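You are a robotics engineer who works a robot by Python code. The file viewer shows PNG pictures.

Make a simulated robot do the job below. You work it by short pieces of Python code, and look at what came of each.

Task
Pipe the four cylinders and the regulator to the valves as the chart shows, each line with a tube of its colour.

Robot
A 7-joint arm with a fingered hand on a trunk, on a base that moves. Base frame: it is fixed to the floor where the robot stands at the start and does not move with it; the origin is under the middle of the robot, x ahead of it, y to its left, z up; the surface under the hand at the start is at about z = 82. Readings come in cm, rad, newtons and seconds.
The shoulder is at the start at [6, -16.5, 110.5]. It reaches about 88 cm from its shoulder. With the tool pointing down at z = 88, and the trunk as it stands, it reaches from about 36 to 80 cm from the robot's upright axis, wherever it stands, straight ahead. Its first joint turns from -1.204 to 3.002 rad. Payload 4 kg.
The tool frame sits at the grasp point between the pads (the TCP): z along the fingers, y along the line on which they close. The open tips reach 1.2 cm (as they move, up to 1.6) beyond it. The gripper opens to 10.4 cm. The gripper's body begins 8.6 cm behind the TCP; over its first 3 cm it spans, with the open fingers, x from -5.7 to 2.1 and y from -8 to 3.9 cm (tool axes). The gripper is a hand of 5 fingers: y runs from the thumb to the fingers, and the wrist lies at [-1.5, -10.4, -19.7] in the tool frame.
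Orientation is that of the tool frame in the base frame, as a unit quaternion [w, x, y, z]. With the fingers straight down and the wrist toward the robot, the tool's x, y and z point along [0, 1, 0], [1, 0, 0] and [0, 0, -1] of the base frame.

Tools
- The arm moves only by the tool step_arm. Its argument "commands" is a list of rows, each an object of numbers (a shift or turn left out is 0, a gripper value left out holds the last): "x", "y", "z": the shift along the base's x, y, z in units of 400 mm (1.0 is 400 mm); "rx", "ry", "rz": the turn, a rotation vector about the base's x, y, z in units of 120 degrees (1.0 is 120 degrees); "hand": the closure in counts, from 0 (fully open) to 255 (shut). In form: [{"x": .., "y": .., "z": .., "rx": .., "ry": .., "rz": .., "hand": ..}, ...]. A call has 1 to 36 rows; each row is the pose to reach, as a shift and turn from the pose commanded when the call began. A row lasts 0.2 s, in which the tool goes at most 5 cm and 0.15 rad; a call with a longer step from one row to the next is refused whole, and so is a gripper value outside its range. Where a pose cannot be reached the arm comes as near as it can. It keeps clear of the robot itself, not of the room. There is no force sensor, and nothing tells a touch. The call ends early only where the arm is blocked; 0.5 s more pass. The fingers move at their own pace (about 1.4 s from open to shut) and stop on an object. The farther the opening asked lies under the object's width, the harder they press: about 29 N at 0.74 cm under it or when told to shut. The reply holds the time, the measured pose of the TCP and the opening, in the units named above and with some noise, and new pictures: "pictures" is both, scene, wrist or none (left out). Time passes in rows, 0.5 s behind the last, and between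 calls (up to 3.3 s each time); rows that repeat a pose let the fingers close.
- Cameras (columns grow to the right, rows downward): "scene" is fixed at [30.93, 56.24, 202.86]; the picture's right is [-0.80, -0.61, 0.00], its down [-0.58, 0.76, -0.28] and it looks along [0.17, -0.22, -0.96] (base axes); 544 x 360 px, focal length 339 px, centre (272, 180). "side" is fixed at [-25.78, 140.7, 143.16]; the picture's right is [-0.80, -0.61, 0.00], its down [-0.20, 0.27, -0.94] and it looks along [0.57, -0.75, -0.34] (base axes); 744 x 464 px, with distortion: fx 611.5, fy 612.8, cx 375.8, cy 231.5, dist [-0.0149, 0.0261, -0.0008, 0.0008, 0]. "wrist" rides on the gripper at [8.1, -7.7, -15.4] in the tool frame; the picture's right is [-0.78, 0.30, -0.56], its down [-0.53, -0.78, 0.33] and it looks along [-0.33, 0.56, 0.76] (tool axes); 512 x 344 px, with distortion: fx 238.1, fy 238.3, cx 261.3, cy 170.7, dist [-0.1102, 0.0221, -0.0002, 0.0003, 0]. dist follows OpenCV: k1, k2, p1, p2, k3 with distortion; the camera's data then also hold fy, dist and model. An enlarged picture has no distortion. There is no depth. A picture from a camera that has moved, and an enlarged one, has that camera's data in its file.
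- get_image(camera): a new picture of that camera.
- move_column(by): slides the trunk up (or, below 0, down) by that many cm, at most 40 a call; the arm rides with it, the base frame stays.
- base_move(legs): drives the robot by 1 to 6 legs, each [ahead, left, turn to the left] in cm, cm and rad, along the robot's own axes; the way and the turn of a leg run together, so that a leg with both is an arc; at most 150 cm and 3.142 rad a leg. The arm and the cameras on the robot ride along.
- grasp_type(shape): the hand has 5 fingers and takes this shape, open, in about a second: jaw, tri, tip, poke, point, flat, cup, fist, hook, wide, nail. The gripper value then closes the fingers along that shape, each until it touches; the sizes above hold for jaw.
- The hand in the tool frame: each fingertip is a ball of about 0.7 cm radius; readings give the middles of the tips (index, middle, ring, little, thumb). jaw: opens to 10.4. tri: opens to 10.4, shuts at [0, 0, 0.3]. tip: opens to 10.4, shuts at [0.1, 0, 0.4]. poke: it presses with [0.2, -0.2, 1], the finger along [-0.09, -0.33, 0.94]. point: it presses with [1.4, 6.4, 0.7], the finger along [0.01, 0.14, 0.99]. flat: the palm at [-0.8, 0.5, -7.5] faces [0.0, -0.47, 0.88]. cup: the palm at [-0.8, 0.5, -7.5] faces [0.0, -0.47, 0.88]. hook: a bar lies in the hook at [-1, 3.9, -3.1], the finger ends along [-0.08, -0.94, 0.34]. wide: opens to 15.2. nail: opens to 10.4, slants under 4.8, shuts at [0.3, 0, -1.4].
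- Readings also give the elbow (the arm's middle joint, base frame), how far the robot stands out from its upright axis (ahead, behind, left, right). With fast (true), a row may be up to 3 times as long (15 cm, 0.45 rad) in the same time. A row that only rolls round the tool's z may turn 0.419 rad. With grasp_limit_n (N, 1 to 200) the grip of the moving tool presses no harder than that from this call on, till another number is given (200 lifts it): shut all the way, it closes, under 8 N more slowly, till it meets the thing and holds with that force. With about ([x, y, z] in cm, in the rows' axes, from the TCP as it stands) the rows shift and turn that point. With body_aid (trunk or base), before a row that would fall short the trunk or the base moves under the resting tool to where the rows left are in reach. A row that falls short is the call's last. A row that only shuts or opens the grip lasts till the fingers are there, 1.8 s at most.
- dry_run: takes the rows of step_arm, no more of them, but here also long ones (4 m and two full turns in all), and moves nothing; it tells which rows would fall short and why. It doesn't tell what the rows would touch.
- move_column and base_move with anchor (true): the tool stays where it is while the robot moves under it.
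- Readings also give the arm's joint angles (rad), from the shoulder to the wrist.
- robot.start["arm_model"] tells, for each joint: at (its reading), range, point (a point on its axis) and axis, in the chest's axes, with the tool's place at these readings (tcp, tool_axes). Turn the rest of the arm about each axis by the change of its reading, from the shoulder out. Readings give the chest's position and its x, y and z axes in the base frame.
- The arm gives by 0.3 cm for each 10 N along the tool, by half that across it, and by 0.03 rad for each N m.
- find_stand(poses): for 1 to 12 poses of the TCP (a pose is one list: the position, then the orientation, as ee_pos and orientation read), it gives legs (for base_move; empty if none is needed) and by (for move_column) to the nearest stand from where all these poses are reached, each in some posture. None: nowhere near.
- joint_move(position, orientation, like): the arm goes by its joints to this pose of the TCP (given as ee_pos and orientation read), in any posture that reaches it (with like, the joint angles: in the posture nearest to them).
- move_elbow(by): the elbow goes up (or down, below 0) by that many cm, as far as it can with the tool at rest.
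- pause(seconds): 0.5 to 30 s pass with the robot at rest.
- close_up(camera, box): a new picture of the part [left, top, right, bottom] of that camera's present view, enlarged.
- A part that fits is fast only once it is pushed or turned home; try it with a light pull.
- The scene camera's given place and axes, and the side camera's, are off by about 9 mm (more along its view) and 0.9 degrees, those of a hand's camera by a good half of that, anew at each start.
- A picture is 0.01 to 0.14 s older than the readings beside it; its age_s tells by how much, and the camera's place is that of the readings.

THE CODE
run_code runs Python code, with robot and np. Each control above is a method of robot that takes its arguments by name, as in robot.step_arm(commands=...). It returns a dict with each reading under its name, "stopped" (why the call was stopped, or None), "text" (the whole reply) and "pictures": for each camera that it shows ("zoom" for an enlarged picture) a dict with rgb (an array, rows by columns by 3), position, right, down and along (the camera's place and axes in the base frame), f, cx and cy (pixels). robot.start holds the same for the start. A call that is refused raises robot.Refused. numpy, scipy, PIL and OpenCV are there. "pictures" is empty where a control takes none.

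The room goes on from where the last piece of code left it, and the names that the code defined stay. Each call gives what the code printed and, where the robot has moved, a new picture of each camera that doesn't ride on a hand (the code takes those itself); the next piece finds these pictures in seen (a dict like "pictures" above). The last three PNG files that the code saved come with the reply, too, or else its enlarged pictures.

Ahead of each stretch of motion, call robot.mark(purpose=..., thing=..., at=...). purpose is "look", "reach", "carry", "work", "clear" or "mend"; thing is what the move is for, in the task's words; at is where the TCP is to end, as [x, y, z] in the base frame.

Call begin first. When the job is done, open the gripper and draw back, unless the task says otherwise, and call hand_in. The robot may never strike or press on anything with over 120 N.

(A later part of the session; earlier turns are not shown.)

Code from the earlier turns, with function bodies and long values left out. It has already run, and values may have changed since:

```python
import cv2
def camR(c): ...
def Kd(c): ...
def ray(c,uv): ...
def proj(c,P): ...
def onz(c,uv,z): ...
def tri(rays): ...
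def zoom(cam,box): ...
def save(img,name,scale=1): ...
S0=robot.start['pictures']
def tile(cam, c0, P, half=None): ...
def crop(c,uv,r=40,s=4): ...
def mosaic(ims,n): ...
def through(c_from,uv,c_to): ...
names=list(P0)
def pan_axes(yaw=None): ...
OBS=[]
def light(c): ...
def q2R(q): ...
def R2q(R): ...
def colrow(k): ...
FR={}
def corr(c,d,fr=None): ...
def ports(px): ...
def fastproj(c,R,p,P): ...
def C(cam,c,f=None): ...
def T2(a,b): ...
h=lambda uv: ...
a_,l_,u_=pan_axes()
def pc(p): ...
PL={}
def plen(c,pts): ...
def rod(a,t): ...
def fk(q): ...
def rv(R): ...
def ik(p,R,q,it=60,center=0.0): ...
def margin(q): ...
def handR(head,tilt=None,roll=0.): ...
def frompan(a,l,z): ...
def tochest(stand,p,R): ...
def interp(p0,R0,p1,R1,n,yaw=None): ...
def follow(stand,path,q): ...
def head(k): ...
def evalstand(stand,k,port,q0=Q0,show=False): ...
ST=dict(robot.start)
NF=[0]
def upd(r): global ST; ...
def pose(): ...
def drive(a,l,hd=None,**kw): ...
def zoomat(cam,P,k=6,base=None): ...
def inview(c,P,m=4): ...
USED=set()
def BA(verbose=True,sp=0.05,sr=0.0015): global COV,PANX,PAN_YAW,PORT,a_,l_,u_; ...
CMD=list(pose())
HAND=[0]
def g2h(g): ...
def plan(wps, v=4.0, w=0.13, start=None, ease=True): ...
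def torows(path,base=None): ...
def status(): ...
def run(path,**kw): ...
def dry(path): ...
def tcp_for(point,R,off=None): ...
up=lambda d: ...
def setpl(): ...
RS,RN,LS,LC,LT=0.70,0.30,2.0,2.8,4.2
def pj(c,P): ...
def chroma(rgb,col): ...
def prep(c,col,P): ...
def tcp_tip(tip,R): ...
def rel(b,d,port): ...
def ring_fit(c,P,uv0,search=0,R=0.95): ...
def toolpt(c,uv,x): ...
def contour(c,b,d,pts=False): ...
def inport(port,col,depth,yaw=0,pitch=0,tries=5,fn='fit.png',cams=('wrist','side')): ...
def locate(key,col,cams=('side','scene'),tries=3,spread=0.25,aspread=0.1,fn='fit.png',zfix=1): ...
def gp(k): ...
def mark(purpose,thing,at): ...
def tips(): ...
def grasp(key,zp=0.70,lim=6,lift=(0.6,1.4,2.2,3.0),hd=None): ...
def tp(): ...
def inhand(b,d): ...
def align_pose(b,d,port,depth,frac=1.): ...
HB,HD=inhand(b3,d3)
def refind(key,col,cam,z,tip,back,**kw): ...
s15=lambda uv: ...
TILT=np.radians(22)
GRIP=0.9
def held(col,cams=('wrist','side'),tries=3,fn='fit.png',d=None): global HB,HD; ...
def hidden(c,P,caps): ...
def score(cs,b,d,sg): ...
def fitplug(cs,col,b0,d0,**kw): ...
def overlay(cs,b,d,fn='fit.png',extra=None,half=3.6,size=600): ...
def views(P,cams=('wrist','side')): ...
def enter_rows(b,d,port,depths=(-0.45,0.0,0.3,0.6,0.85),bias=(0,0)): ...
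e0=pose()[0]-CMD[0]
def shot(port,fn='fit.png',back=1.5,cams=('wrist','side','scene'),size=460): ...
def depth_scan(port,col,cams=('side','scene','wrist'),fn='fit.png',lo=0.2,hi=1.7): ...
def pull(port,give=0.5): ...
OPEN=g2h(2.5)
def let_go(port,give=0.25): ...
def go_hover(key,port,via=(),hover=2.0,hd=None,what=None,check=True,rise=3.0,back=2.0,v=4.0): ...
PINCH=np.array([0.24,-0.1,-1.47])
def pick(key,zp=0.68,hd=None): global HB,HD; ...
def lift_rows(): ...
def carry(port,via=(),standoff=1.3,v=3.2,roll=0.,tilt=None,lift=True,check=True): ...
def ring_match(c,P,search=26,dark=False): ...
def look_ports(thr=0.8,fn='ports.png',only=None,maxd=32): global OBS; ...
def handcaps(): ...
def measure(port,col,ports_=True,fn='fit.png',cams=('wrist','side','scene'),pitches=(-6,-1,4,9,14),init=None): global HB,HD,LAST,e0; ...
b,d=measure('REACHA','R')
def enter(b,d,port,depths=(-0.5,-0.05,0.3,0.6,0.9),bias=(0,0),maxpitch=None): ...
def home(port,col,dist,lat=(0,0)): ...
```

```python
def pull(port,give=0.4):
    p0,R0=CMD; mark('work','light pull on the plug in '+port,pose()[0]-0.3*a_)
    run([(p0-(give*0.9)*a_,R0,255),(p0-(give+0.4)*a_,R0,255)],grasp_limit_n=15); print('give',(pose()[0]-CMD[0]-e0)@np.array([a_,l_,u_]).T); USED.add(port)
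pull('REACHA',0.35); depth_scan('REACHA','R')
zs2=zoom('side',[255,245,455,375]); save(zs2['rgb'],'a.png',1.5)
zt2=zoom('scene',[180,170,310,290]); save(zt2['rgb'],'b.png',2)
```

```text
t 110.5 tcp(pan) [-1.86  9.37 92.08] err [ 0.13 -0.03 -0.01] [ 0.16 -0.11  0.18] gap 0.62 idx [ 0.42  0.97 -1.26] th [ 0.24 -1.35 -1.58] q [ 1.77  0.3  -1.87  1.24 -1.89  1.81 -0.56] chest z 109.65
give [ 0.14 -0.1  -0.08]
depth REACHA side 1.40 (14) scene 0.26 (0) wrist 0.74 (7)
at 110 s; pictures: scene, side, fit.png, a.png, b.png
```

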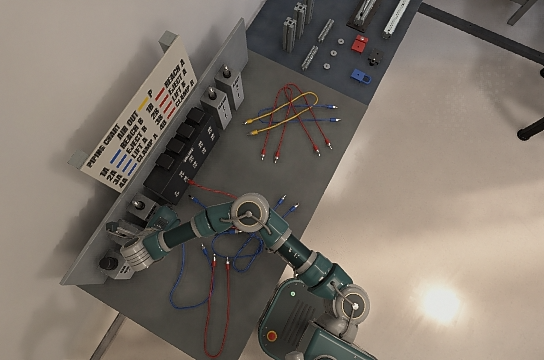

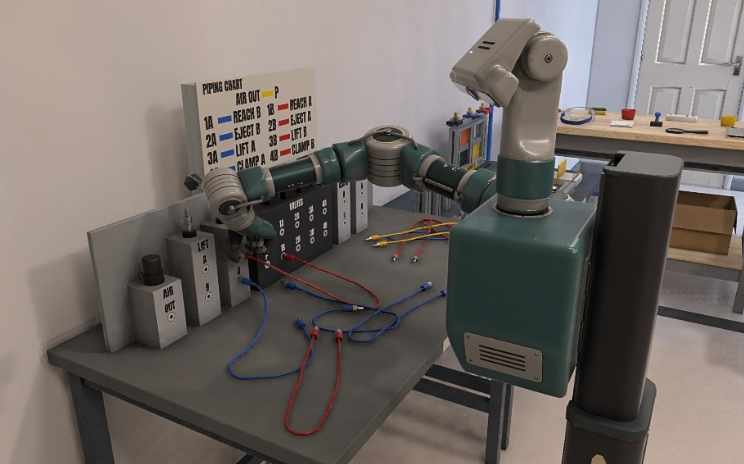

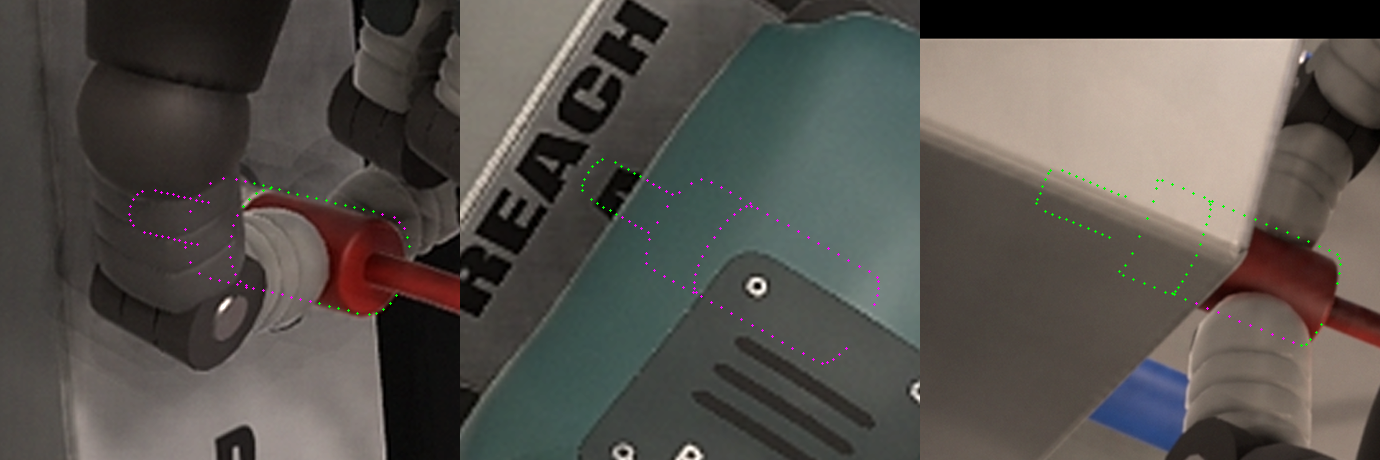

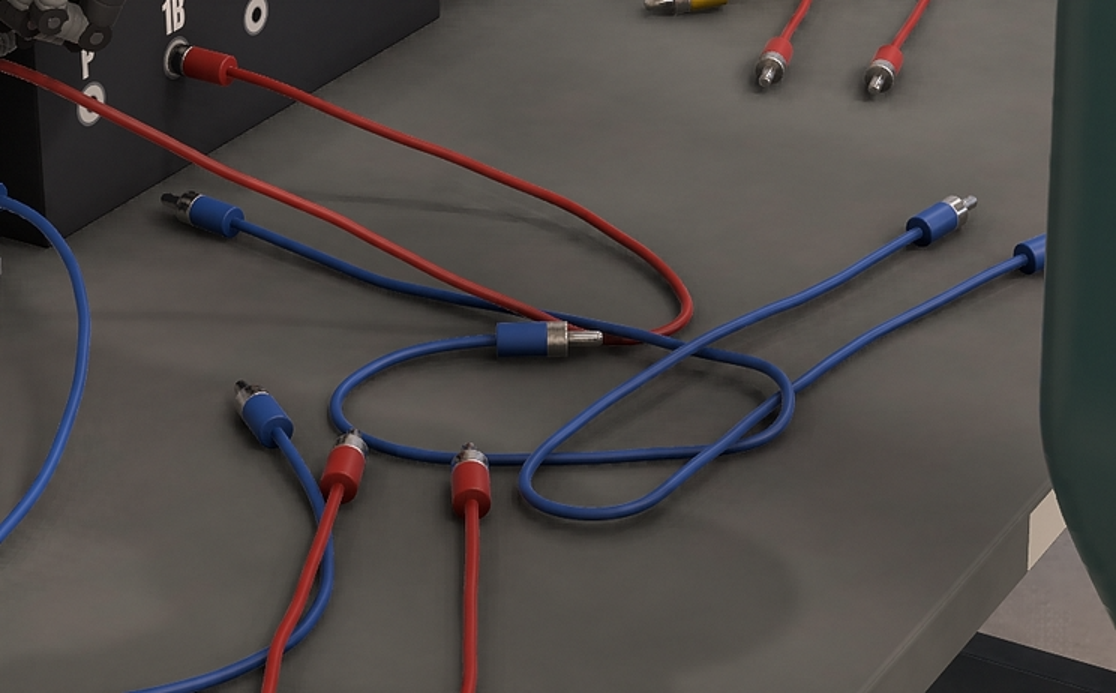

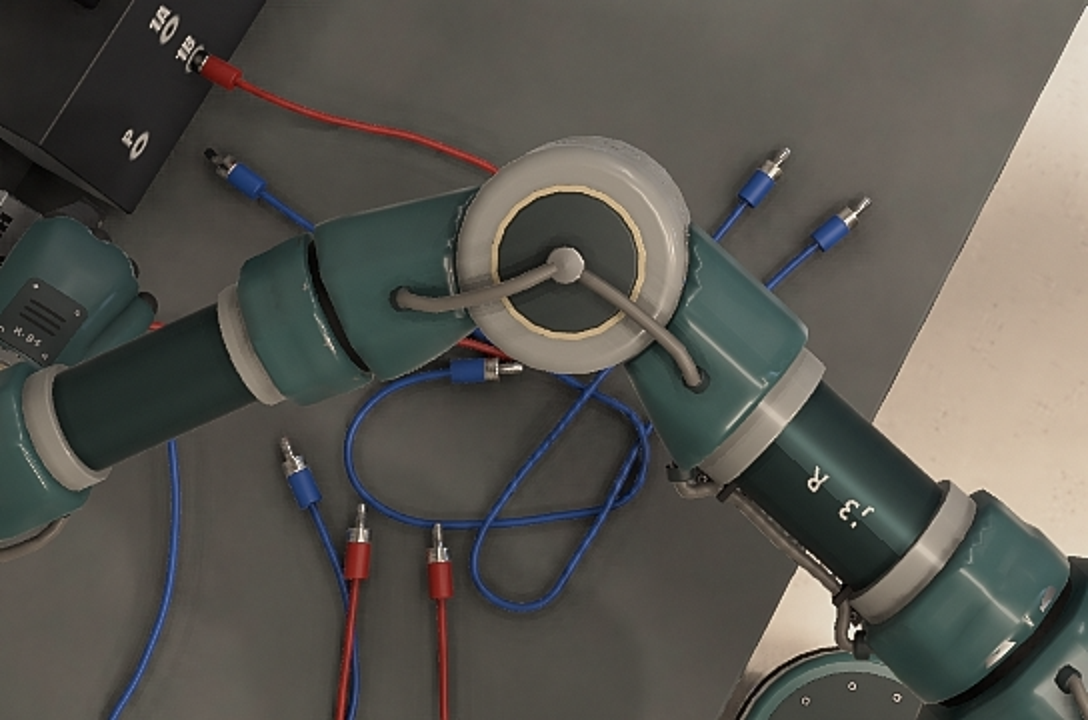

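```python
refind('B2b','B','scene',zt2,h((206,152)),h((259,190)),fn='c.png')
refind('B2a','B','scene',zt2,h((522,368)),h((452,371)),fn='c.png')
refind('B4b','B','scene',zt2,h((283,440)),h((310,504)),fn='c.png')
refind('R4a','R','scene',zt2,h((363,505)),h((356,577)),fn='c.png')
refind('R4b','R','scene',zt2,h((437,524)),h((440,597)),fn='c.png')
def topview(a0,a1,l0,l1,s=30,z=82.5,cam='scene',c=None):
    # picture of the bench seen from above: panel at the top, left on the left
    P=np.array([frompan(a,l,z) for a in(a0,a1) for l in(l0,l1)])
    if c is None:
        uv=proj(C(cam,S0[cam]),P); H,W=S0[cam]['rgb'].shape[:2]
        box=[max(0,uv[:,0].min()-1),max(0,uv[:,1].min()-1),min(W,uv[:,0].max()+2),min(H,uv[:,1].max()+2)]
        c=C(cam,zoom(cam,box))
    A,L=np.meshgrid(np.arange(a1,a0,-1/s),np.arange(l1,l0,-1/s),indexing='ij')
    X=np.r_[PORT['P'][:2],z]+A[...,None]*a_+L[...,None]*l_; c=dict(c); c['_R']=camR(c)
    uv=pj(c,X.reshape(-1,3)).reshape(*A.shape,2).astype(np.float32)
    im=np.clip(cv2.remap(np.asarray(c['rgb']).astype(np.uint8),uv[...,0],uv[...,1],cv2.INTER_CUBIC)*1.35,0,255).astype(np.uint8)
    px=lambda P:(int(round((l1-pc(P)[1])*s)),int(round((a1-pc(P)[0])*s)))
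    st=5 if s>=14 else 10
    for l in range(int(np.ceil(l0/st))*st,int(l1)+1,st): x=int((l1-l)*s); cv2.line(im,(x,0),(x,8),(255,255,0),1); cv2.putText(im,str(l),(x+2,20),0,0.45,(255,255,0),1)
    for a in range(int(np.ceil(a0/st))*st,int(a1)+1,st): y=int((a1-a)*s); cv2.line(im,(0,y),(8,y),(255,255,0),1); cv2.putText(im,str(a),(10,y+5),0,0.45,(255,255,0),1)
    return im,px,s
def footprint(tv,key,hd=None,gap=2.5,col=(0,255,0),shift=0,grip=None):
    im,px,s=tv; R=handR(head(key) if hd is None else hd); d=(PL[key][0]-PL[key][1])/LT; p=tcp_for(PL[key][1]+d*(grip or GRIP),R)+R[:,1]*shift; g=gap/2
    for q,r in [((.24,g+.66,-1.45),.7),((.24,g+2.35,-2.2),.8),((.24,-g-.85,-1.5),.8),((.24,-g-1.9,-1.8),.8),((.24,-g-3.0,-2.05),.95)]: cv2.circle(im,px(p+R@np.array(q)),int(r*s),col,1)
    for q in [(-1,.5,-3.13),(-1,3.2,-3.1),(-2.7,-.3,-3.7),(-2.8,2.6,-3.5),(-3.9,0,-4.6),(-4.3,2.2,-4.4),(.2,4.9,-4.1)]: cv2.circle(im,px(p+R@np.array(q)),int(.8*s),(255,160,0),1)
tv=topview(-34,-12,3,23,s=30); footprint(tv,'R4a'); t1=tv[0]
tv=topview(-34,-12,3,23,s=30); footprint(tv,'R4b',head('R4b')+0.2,gap=2.1,grip=0.7); t2=tv[0]
save(np.hstack([t1,t2]),'a.png')
```

```text
B2b score 104 back [-6.16 -1.47 82.7 ] head 0.7 pitch 0.0
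B2a score 116 back [-21.8    2.38  82.7 ] head -140.0 pitch 0.0
B4b score 93 back [-18.58  12.82  82.7 ] head -26.2 pitch 0.0
R4a score 87 back [-22.98  15.19  82.7 ] head -55.4 pitch 0.0
R4b score 93 back [-27.82  13.8   82.7 ] head -48.1 pitch 0.0
at 110 s; pictures: c.png, a.png
```

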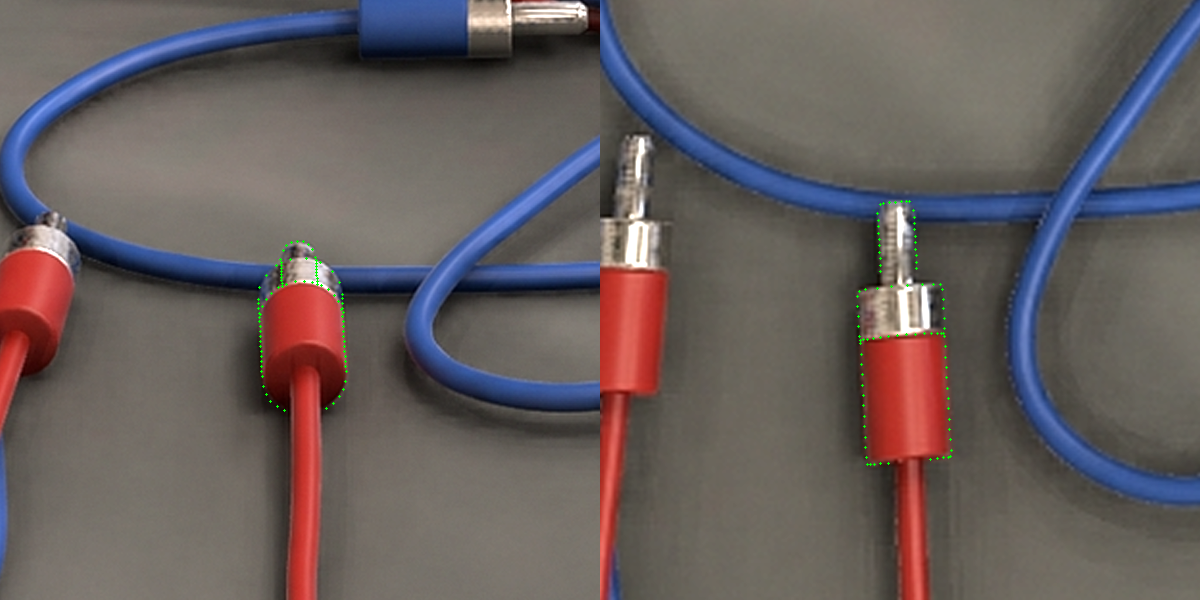

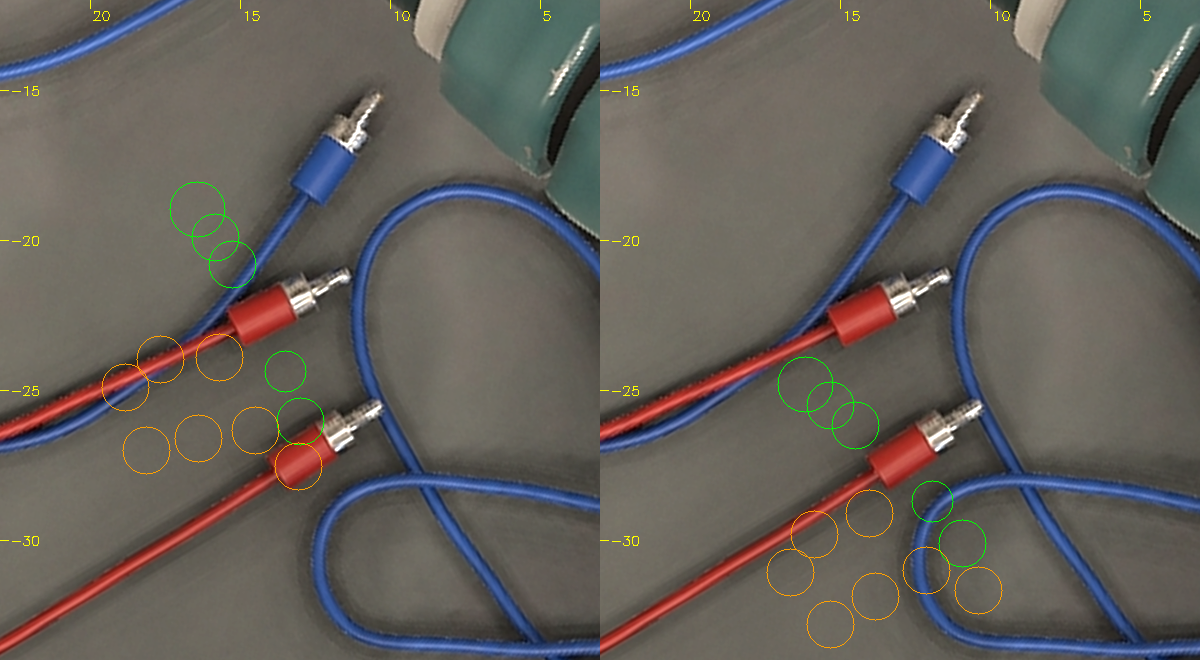

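```python
GRIP=0.75
def go_hover(key,port,via=(),hover=2.0,hd=None,what=None,check=True,rise=3.0,back=2.0,v=4.0,gap=2.5,shift=0.):
    hd=head(key) if hd is None else hd
    Rg=handR(hd); p=tcp_for(gp(key),Rg)+Rg[:,1]*shift; pa=[]; st=CMD; h0=HAND[0]
    if port:
        pa=let_go(port); st=pa[-1][:2]; HAND[0]=OPEN
        via=[(st[0]+up(rise)-back*a_,st[1])]+list(via)
    pa+=plan(list(via)+[(p+up(hover+2.5),Rg,g2h(gap)),(p+up(hover),Rg,g2h(gap))],start=st,v=v); HAND[0]=h0
    if check:
        r=robot.dry_run(commands=torows(pa[::-1][::int(np.ceil(len(pa)/36))][::-1]))
        if 'every row is in reach' not in r['text']: print(r['text']); return False
    mark('reach',what or key,p); return run(pa)
ok=go_hover('R4b','REACHA',via=[(frompan(-18,12,93),handR(np.radians(-20)))],hd=head('R4b')+0.08,gap=2.15,shift=-0.3,what='left red tube, first end (for LIFT B)')
if ok:
    tips(); locate('R4b','R',cams=('wrist','side'),tries=2); depth_scan('REACHA','R',cams=('side','scene'),fn='b.png')
```

```text
t 113.3 tcp(pan) [-27.12  13.16  83.13] err [-0.09  0.11 -0.12] [-0.13  0.06 -0.11] gap 2.12 idx [ 0.31  1.8  -1.33] th [ 0.27 -1.89 -1.52] q [ 1.85  0.2  -2.17  1.8  -1.17  1.7   0.87] chest z 109.92
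tips [-28.66  12.21  84.48] [-25.83  14.58  84.64] dist 3.70
R4b score 45 back [-27.91  13.87  82.7 ] head -47.9 pitch 0.0
depth REACHA side 1.34 (40) scene 1.34 (39)
at 113 s; pictures: scene, side, fit.png, b.png
```

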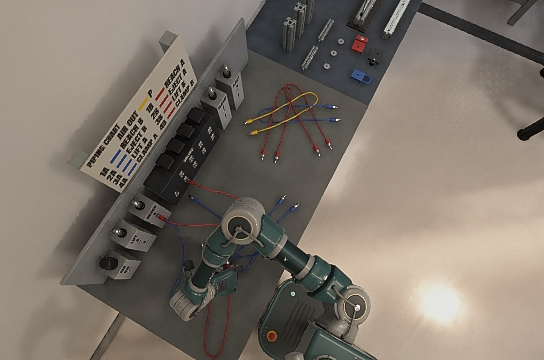

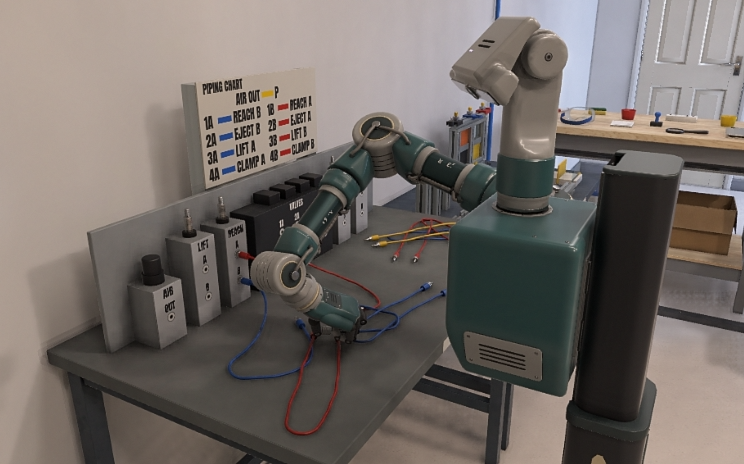

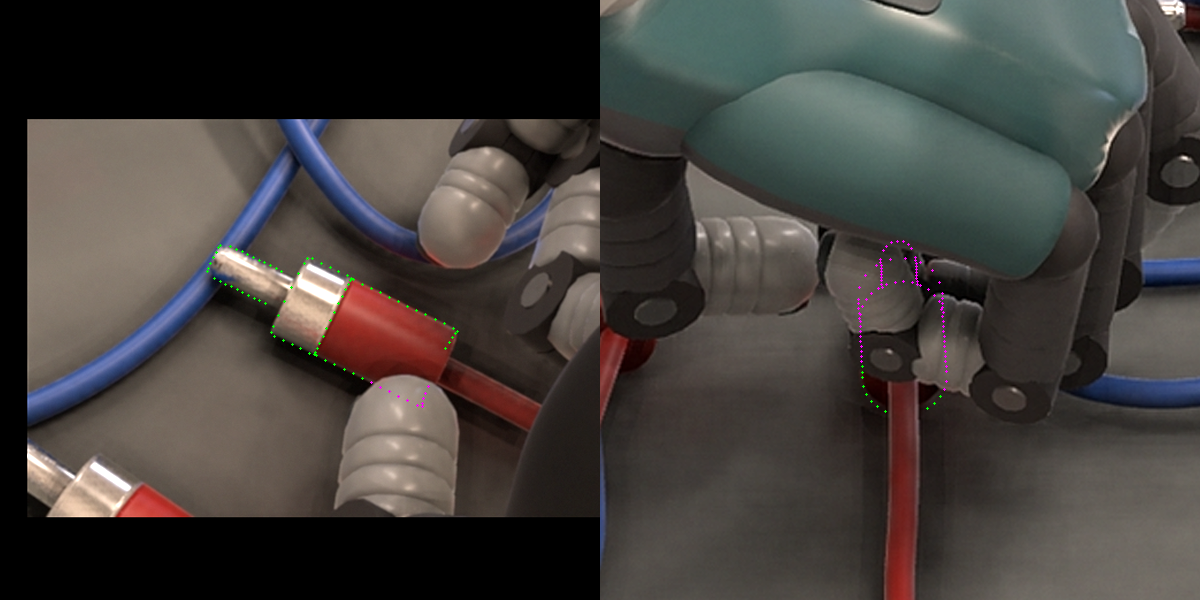

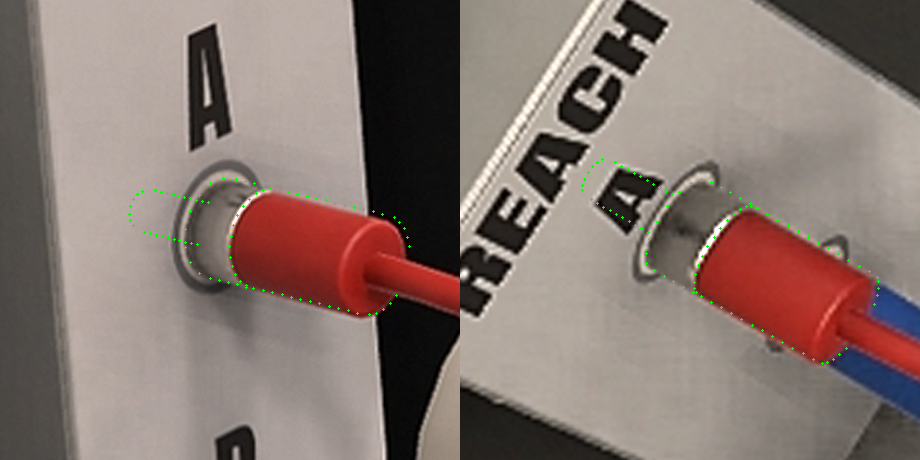

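```python
def pick(key,zp=0.68,hd=None,wedge=0.,col=None):
    global HB,HD
    CMD[:]=pose(); Rg=handR(head(key) if hd is None else hd); g=gp(key); g[2]=g[2]-0.7+zp; p=tcp_for(g,Rg); y=Rg[:,1]
    pa=plan([(p+up(0.9)-wedge*y,Rg),(p+0.6*wedge*y,Rg)],v=1.2)+[(p,Rg,255)]*4
    run(pa,grasp_limit_n=5); P=tips(); dist=np.linalg.norm(P[0]-P[1])
    HD=np.array([np.cos(TILT-0.06),0,np.sin(TILT-0.06)]); HB=np.array([0.2,-0.08,-1.28])-GRIP*HD
    if col:
        pt,Rt=pose(); vs=views(pt+Rt@(PINCH+[1,0,0.4]),('wrist','side'))
        save(np.clip(np.hstack([cv2.resize(vs[0]['rgb'],(696,464)),cv2.resize(vs[1]['rgb'],(744,464))])*1.4,0,255),'grip.png')
    return dist
dist=pick('R4b',hd=head('R4b')+0.05,wedge=0.3,col='R')
```

```text
t 115.2 tcp(pan) [-27.37  12.89  81.51] err [ 0.02 -0.03  0.28] [-0.24  0.4   0.2 ] gap 1.52 idx [ 0.3   1.49 -1.44] th [ 0.3  -1.2  -1.54] q [ 1.82  0.21 -2.19  1.78 -1.18  1.68  0.88] chest z 109.83
tips [-28.71  12.21  82.97] [-26.58  13.85  83.04] dist 2.69
at 115 s; pictures: scene, side, grip.png
```

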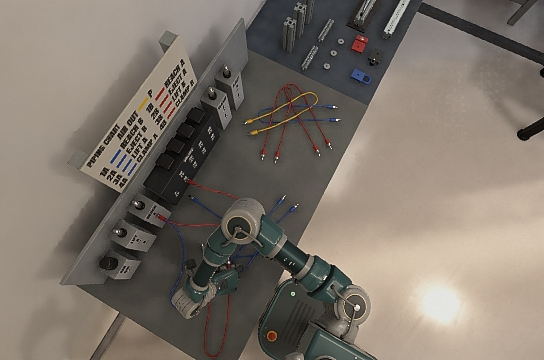

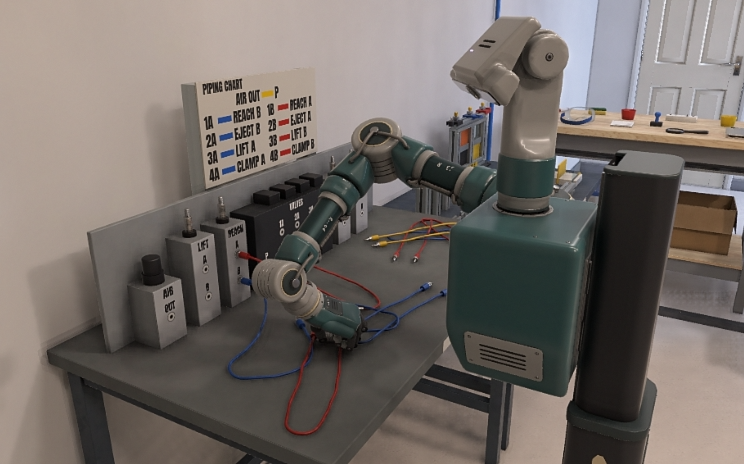

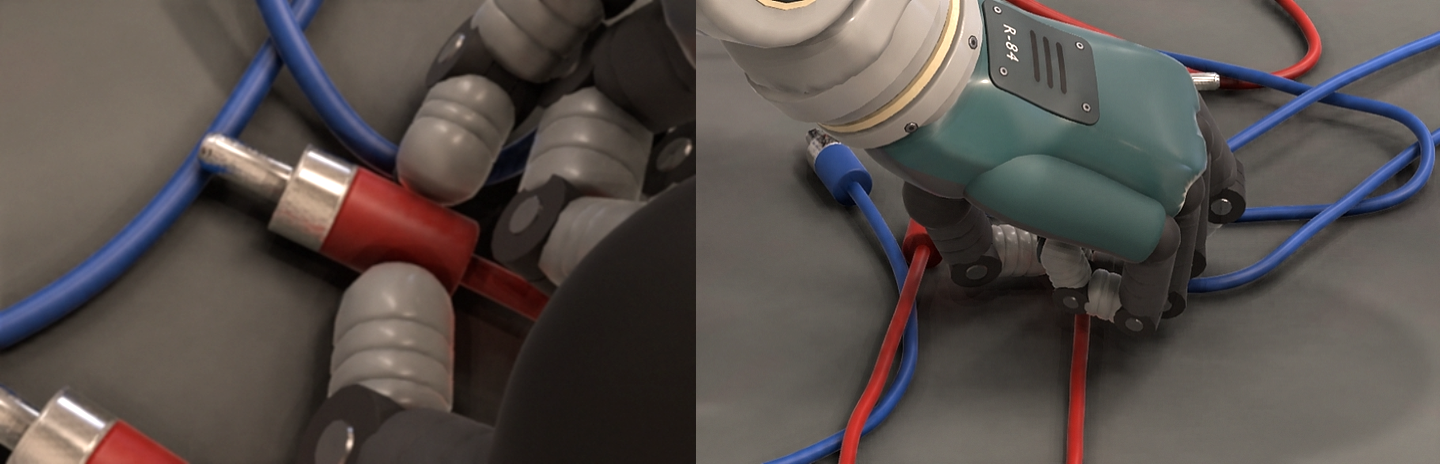

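```python
p0,R0=CMD; mark('carry','left red tube to LIFT B',PORT['LIFTB']-2*a_)
run([(p0+up(z),R0,255) for z in (0.35,0.6,1.2,1.9)]); tips(); held('R',cams=('wrist',),tries=3)
```

```text
t 116.5 tcp(pan) [-27.33  12.8   83.36] err [ 0.07 -0.11  0.23] [0.06 0.28 0.37] gap 1.25 idx [ 0.26  1.33 -1.57] th [ 0.27 -1.12 -1.62] q [ 1.85  0.22 -2.17  1.81 -1.16  1.7   0.88] chest z 109.83
tips [-28.59  12.28  84.92] [-26.64  13.76  84.96] dist 2.45
score 32 in hand [-0.35  0.45 -0.66] [0.92 0.06 0.38]
at 117 s; pictures: scene, side, fit.png
```

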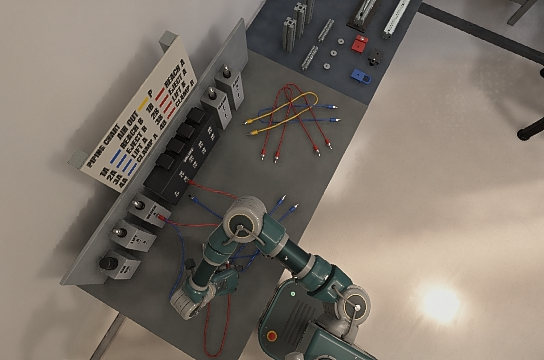

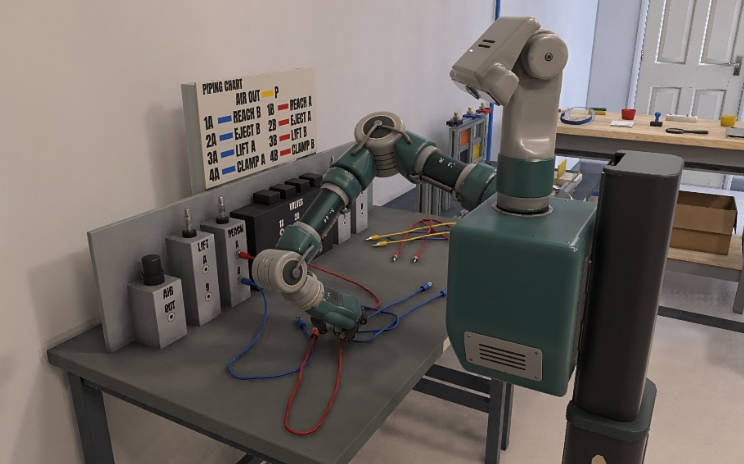

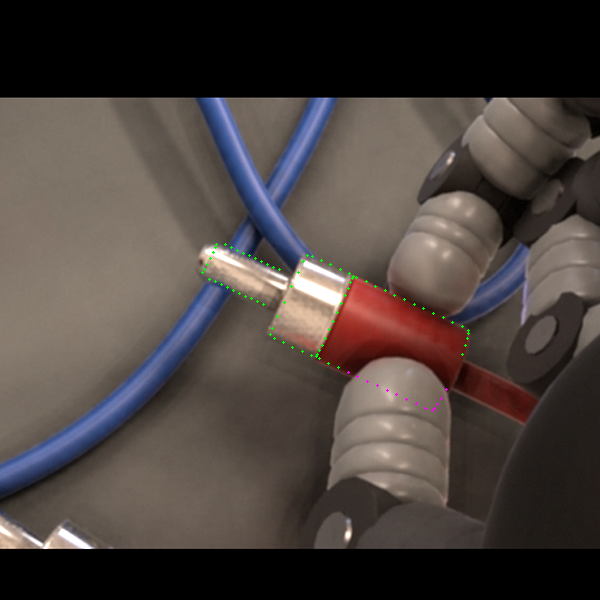

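```python
t,b=PL['B2b']; d=(t-b)/4.2
vs=views(b+2*d,('side','scene')); pt,Rt=pose(); vw=views(pt+Rt@(PINCH+[1,0,0.4]),('wrist',)); bw,dw=pt+Rt@(np.array([.2,0,-1.3])-GRIP*HD),Rt@HD
for RS in (0.62,0.65,0.68,0.70):
    row=[]
    for RN in (0.27,0.3):
        b2,d2,s_,cs=fitplug(vs,'B',b,d,tries=2,spread=0.05,aspread=0.02); b3,d3,s3,cs=fitplug(vw,'R',bw,dw,tries=3,spread=0.1,aspread=0.03)
        row.append((RN,round(s_,1),round(b2[2],2),round(s3,1),inhand(b3+GRIP*d3,d3)[0]))
    print(RS,row)
```

```text
0.62 [(0.27, np.float64(47.4), np.float64(83.07), np.float64(36.1), array([-0.08,  0.14, -1.31])), (0.3, np.float64(48.0), np.float64(83.38), np.float64(33.8), array([-0.1 ,  0.16, -1.29]))]
0.65 [(0.27, np.float64(55.5), np.float64(83.33), np.float64(36.0), array([-0.09,  0.12, -1.29])), (0.3, np.float64(51.5), np.float64(83.05), np.float64(34.0), array([-0.1 ,  0.12, -1.28]))]
0.68 [(0.27, np.float64(58.6), np.float64(83.36), np.float64(37.0), array([-0.12,  0.13, -1.22])), (0.3, np.float64(57.3), np.float64(83.36), np.float64(31.1), array([-0.26,  0.28, -0.97]))]
0.7 [(0.27, np.float64(58.3), np.float64(83.34), np.float64(36.2), array([-0.19,  0.21, -1.07])), (0.3, np.float64(55.9), np.float64(83.05), np.float64(31.8), array([-0.31,  0.32, -0.88]))]
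at 117 s; pictures: 582_zoom.png, 584_zoom.png, 586_zoom.png
```

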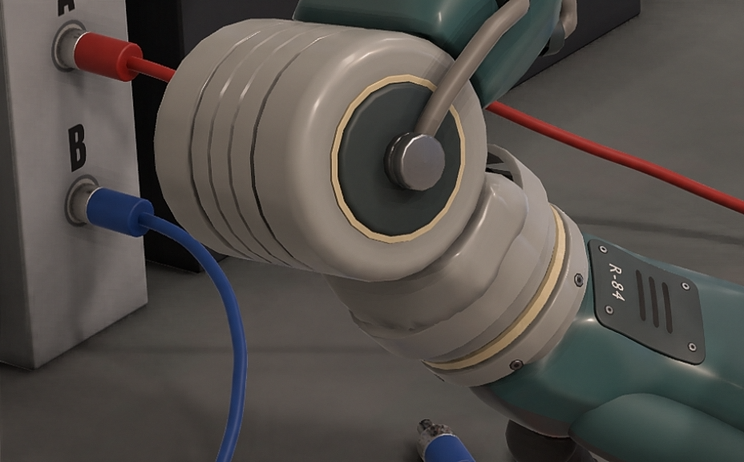

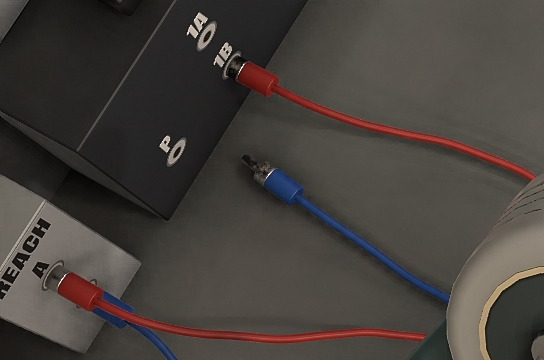

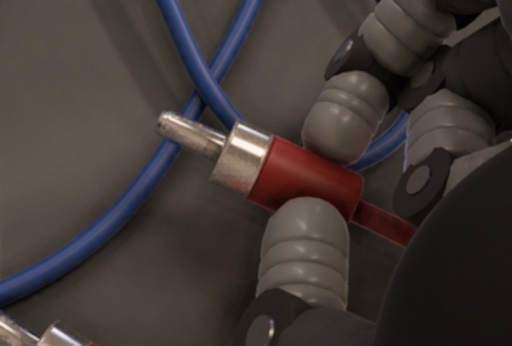

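```python
RS,RN=0.67,0.28
def look_ports(thr=0.62,fn='ports.png',only=None,maxd=32):
    c0=robot.get_image(camera='wrist')['pictures']['wrist']; ims=[]; f=NF[0]; got=[]; cand=[]
    OBS[:]=[o for o in OBS if o[5]!=f]; FR.pop(f,None)
    for k in (only or names):
        d=np.linalg.norm(PORT[k]-c0['position'])
        if k in USED or d>maxd or not inview(C('wrist',c0),PORT[k]) or (c0['position']-PORT[k])@a_/d>-0.06: continue
        z=zoomat('wrist',PORT[k],k=float(np.clip(d/4.5,3,6)),base=c0); cz=C('wrist',z); uv=proj(cz,PORT[k])
        q,e=ring_match(cz,PORT[k],dark=k[0] in 'P1234'); cand.append((k,z,uv,q,e,(q-uv)/z['f']*d))
    good=[c for c in cand if c[4]>thr]; med=np.median([c[5] for c in good],axis=0) if good else 0
    for k,z,uv,q,e,s in cand:
        ok=e>thr and np.linalg.norm(s-med)<0.12
        im=crop(z,uv,60,1); cv2.drawMarker(im,(60,60),(255,0,0),cv2.MARKER_CROSS,8,1); cv2.drawMarker(im,tuple(np.round(60+(q-uv)).astype(int).tolist()),(0,255,0),cv2.MARKER_CROSS,8,1)
        cv2.putText(im,'%s %.2f'%(k,e),(2,14),0,0.4,(0,255,0) if ok else (255,0,0),1); ims.append(im)
        got.append('%s(%.2f,%.2f;%.2f%s)'%(k,*s,e,'' if ok else ' no'))
        if ok: OBS.append(('wrist',light(z),k,q,0.9,f))
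    print('ports:',' '.join(got))
    if ims and fn: save(mosaic(ims,min(8,len(ims))),fn,1.0)
HD=np.array([np.cos(TILT-0.03),0.02,np.sin(TILT-0.03)]); HB=np.array([0.0,0.05,-1.28])-GRIP*HD
CMD[:]=pose()
if carry('LIFTB',via=[(frompan(-19,16.5,88),handR(np.radians(-20)))],lift=False): b,d=measure('LIFTB','R')
```

```text
t 119.1 tcp(pan) [-4.15 19.16 85.99] err [ 0.11  0.06 -0.21] [ 0.22  0.05 -0.41] gap 1.09 idx [ 0.3   1.36 -1.43] th [ 0.27 -1.12 -1.62] q [ 1.79  0.08 -2.1   1.3  -1.77  1.63 -0.24] chest z 109.75
tips [-4.42 17.8  87.42] [-4.5  20.28 87.6 ] dist 2.49
ports: AIR(0.14,0.04;0.76) LIFTA(0.09,0.09;0.75) LIFTB(0.09,0.05;0.67) P(0.00,0.00;0.00 no)
BA cost 18.3 n 88 panel [72.83 52.9 ] 8.31 87.5 +- [0.04 0.04 0.   0.08]
  cands [(64, array([-1.1 , -0.08, -0.29])), (63, array([-1.1 , -0.08, -0.29])), (62, array([-1.1 , -0.09, -0.3 ])), (62, array([-1.1 , -0.09, -0.3 ]))]
score 68 tip a,l,u [-1.1  -0.09 -0.28]  yaw -2.9 pitch 2.4 in hand [-0.06  0.06 -1.15] [0.94 0.04 0.33]
at 119 s; pictures: scene, side, ports.png, fit.png
```

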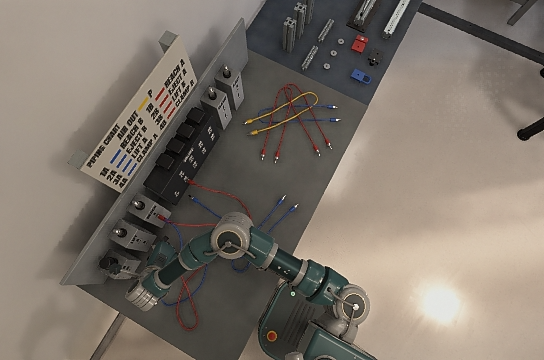

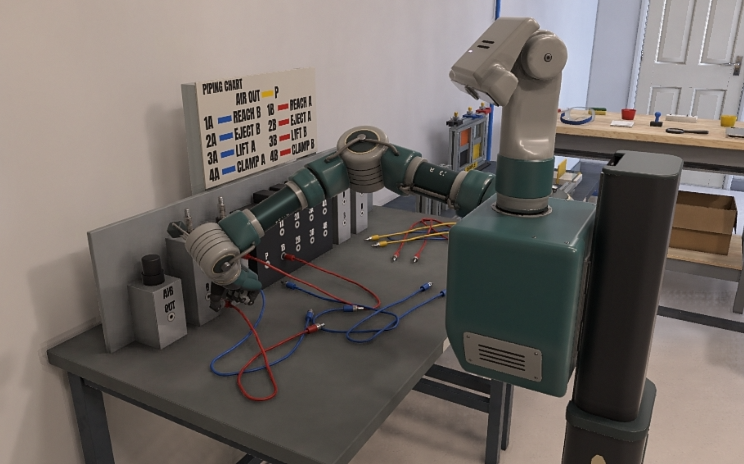

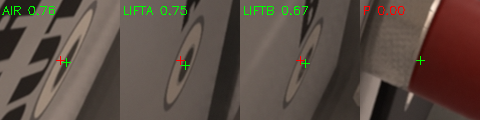

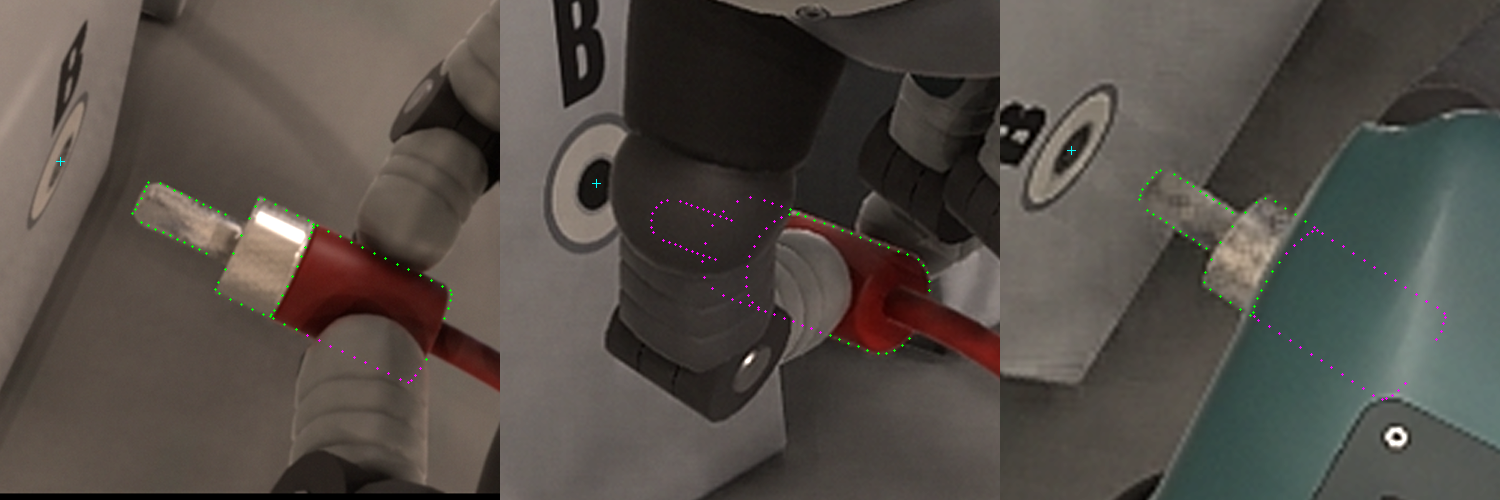

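```python
enter(b,d,'LIFTB'); out=depth_scan('LIFTB','R',lo=-0.3)
```

```text
t 120.7 tcp(pan) [-2.25 18.89 86.57] err [ 0.03 -0.15 -0.06] [ 0.16  0.12 -0.08] gap 1.07 idx [ 0.3   1.36 -1.43] th [ 0.16 -0.92 -1.61] q [ 1.79  0.08 -2.1   1.25 -1.8   1.59 -0.33] chest z 109.86
tips [-2.44 17.51 88.  ] [-2.74 19.78 88.13] dist 2.29
give [-0.11 -0.2   0.15]
depth LIFTB side 0.66 (4) scene 0.39 (3) wrist 0.66 (22)
at 121 s; pictures: scene, side, fit.png
```

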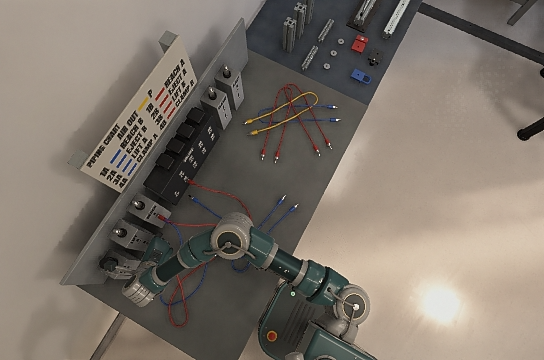

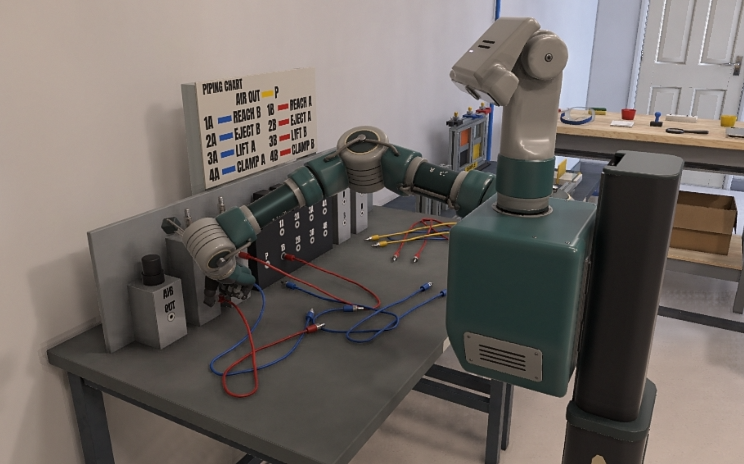

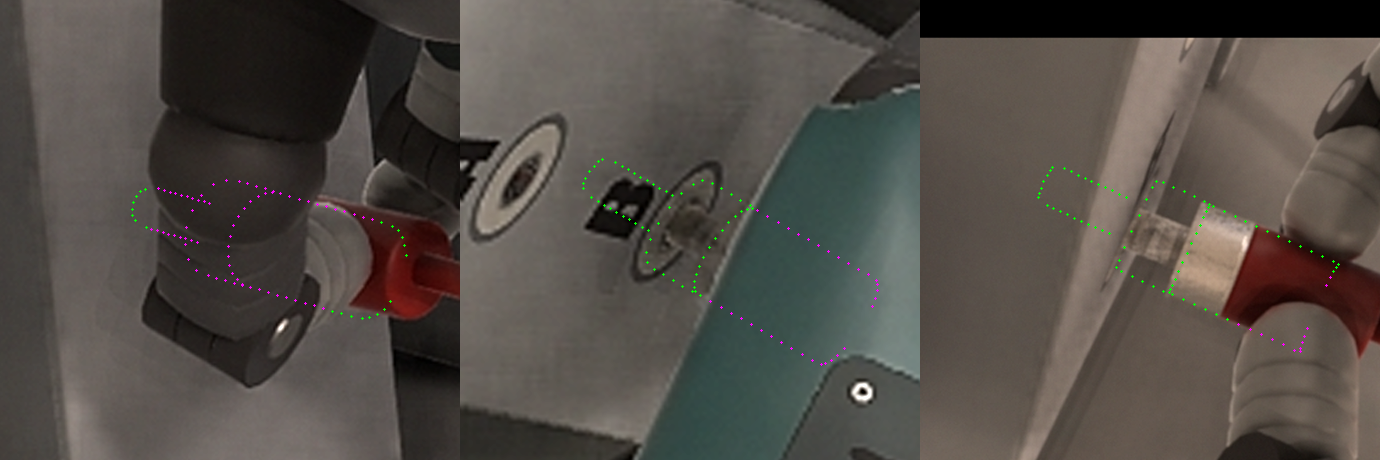

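```python
out,g=home('LIFTB','R',1.15,(0.03,-0.12))
```

```text
t 122.1 tcp(pan) [-1.42 19.08 86.35] err [-0.31 -0.04 -0.16] [ 0.18  0.12 -0.19] gap 1.07 idx [ 0.3   1.36 -1.43] th [ 0.16 -0.92 -1.61] q [ 1.77  0.06 -2.1   1.19 -1.8   1.58 -0.37] chest z 109.83
tips [-1.61 17.71 87.78] [-1.92 19.97 87.91] dist 2.29
give [-0.43 -0.04  0.05]
depth LIFTB side 1.34 (13) scene 1.31 (4) wrist 1.34 (18)
at 122 s; pictures: scene, side, fit.png
```

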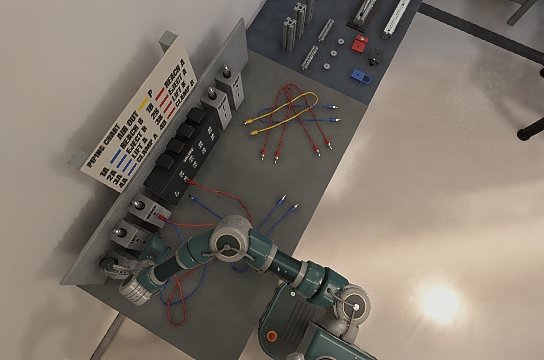

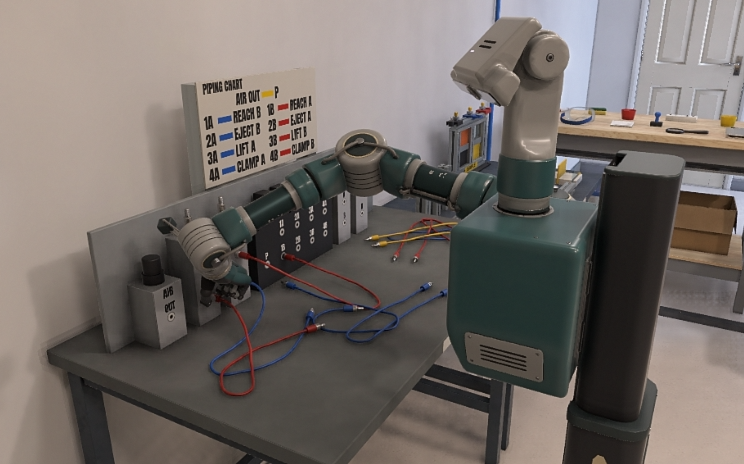

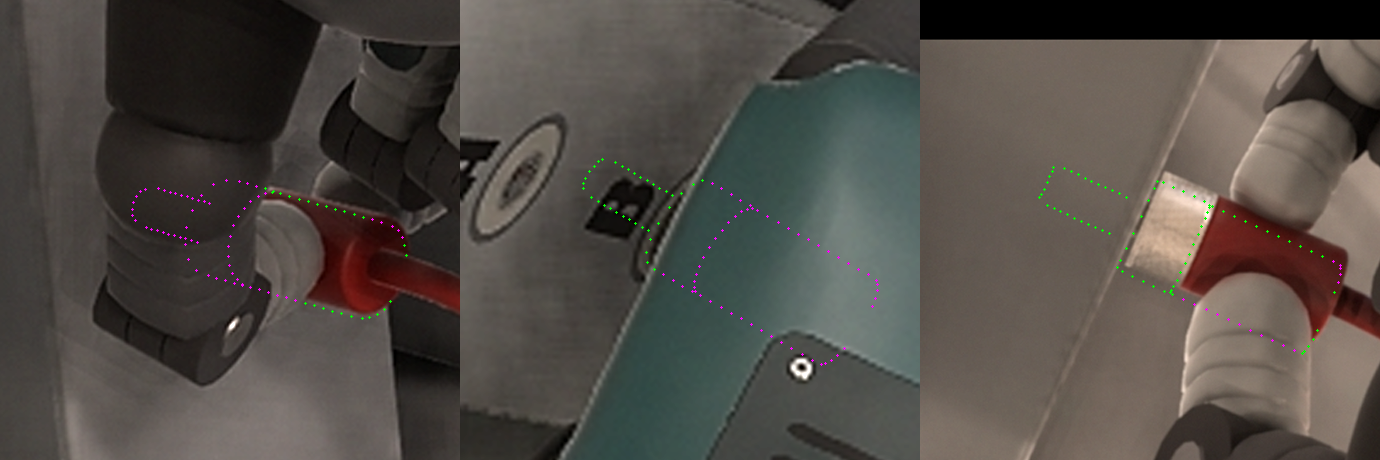

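```python
pull('LIFTB',0.4); depth_scan('LIFTB','R',cams=('side','wrist'),fn='c.png')
locate('B2b','B',fn='c.png')
tv=topview(-38,2,-16,24,s=22); footprint(tv,'B2b'); save(tv[0],'a.png')
zs2=zoom('side',[205,245,425,405]); save(zs2['rgb'],'b.png',1.7)
```

```text
t 122.9 tcp(pan) [-1.56 19.15 86.36] err [ 0.33  0.13 -0.15] [ 0.31  0.02 -0.17] gap 0.85 idx [ 0.27  1.3  -1.34] th [ 0.26 -0.99 -1.56] q [ 1.78  0.07 -2.1   1.22 -1.8   1.58 -0.35] chest z 109.8
give [0.23 0.03 0.06]
depth LIFTB side 1.37 (14) wrist 1.40 (23)
B2b score 105 back [-6.16 -1.51 82.7 ] head 1.4 pitch 0.0
at 123 s; pictures: scene, side, c.png, a.png, b.png
```

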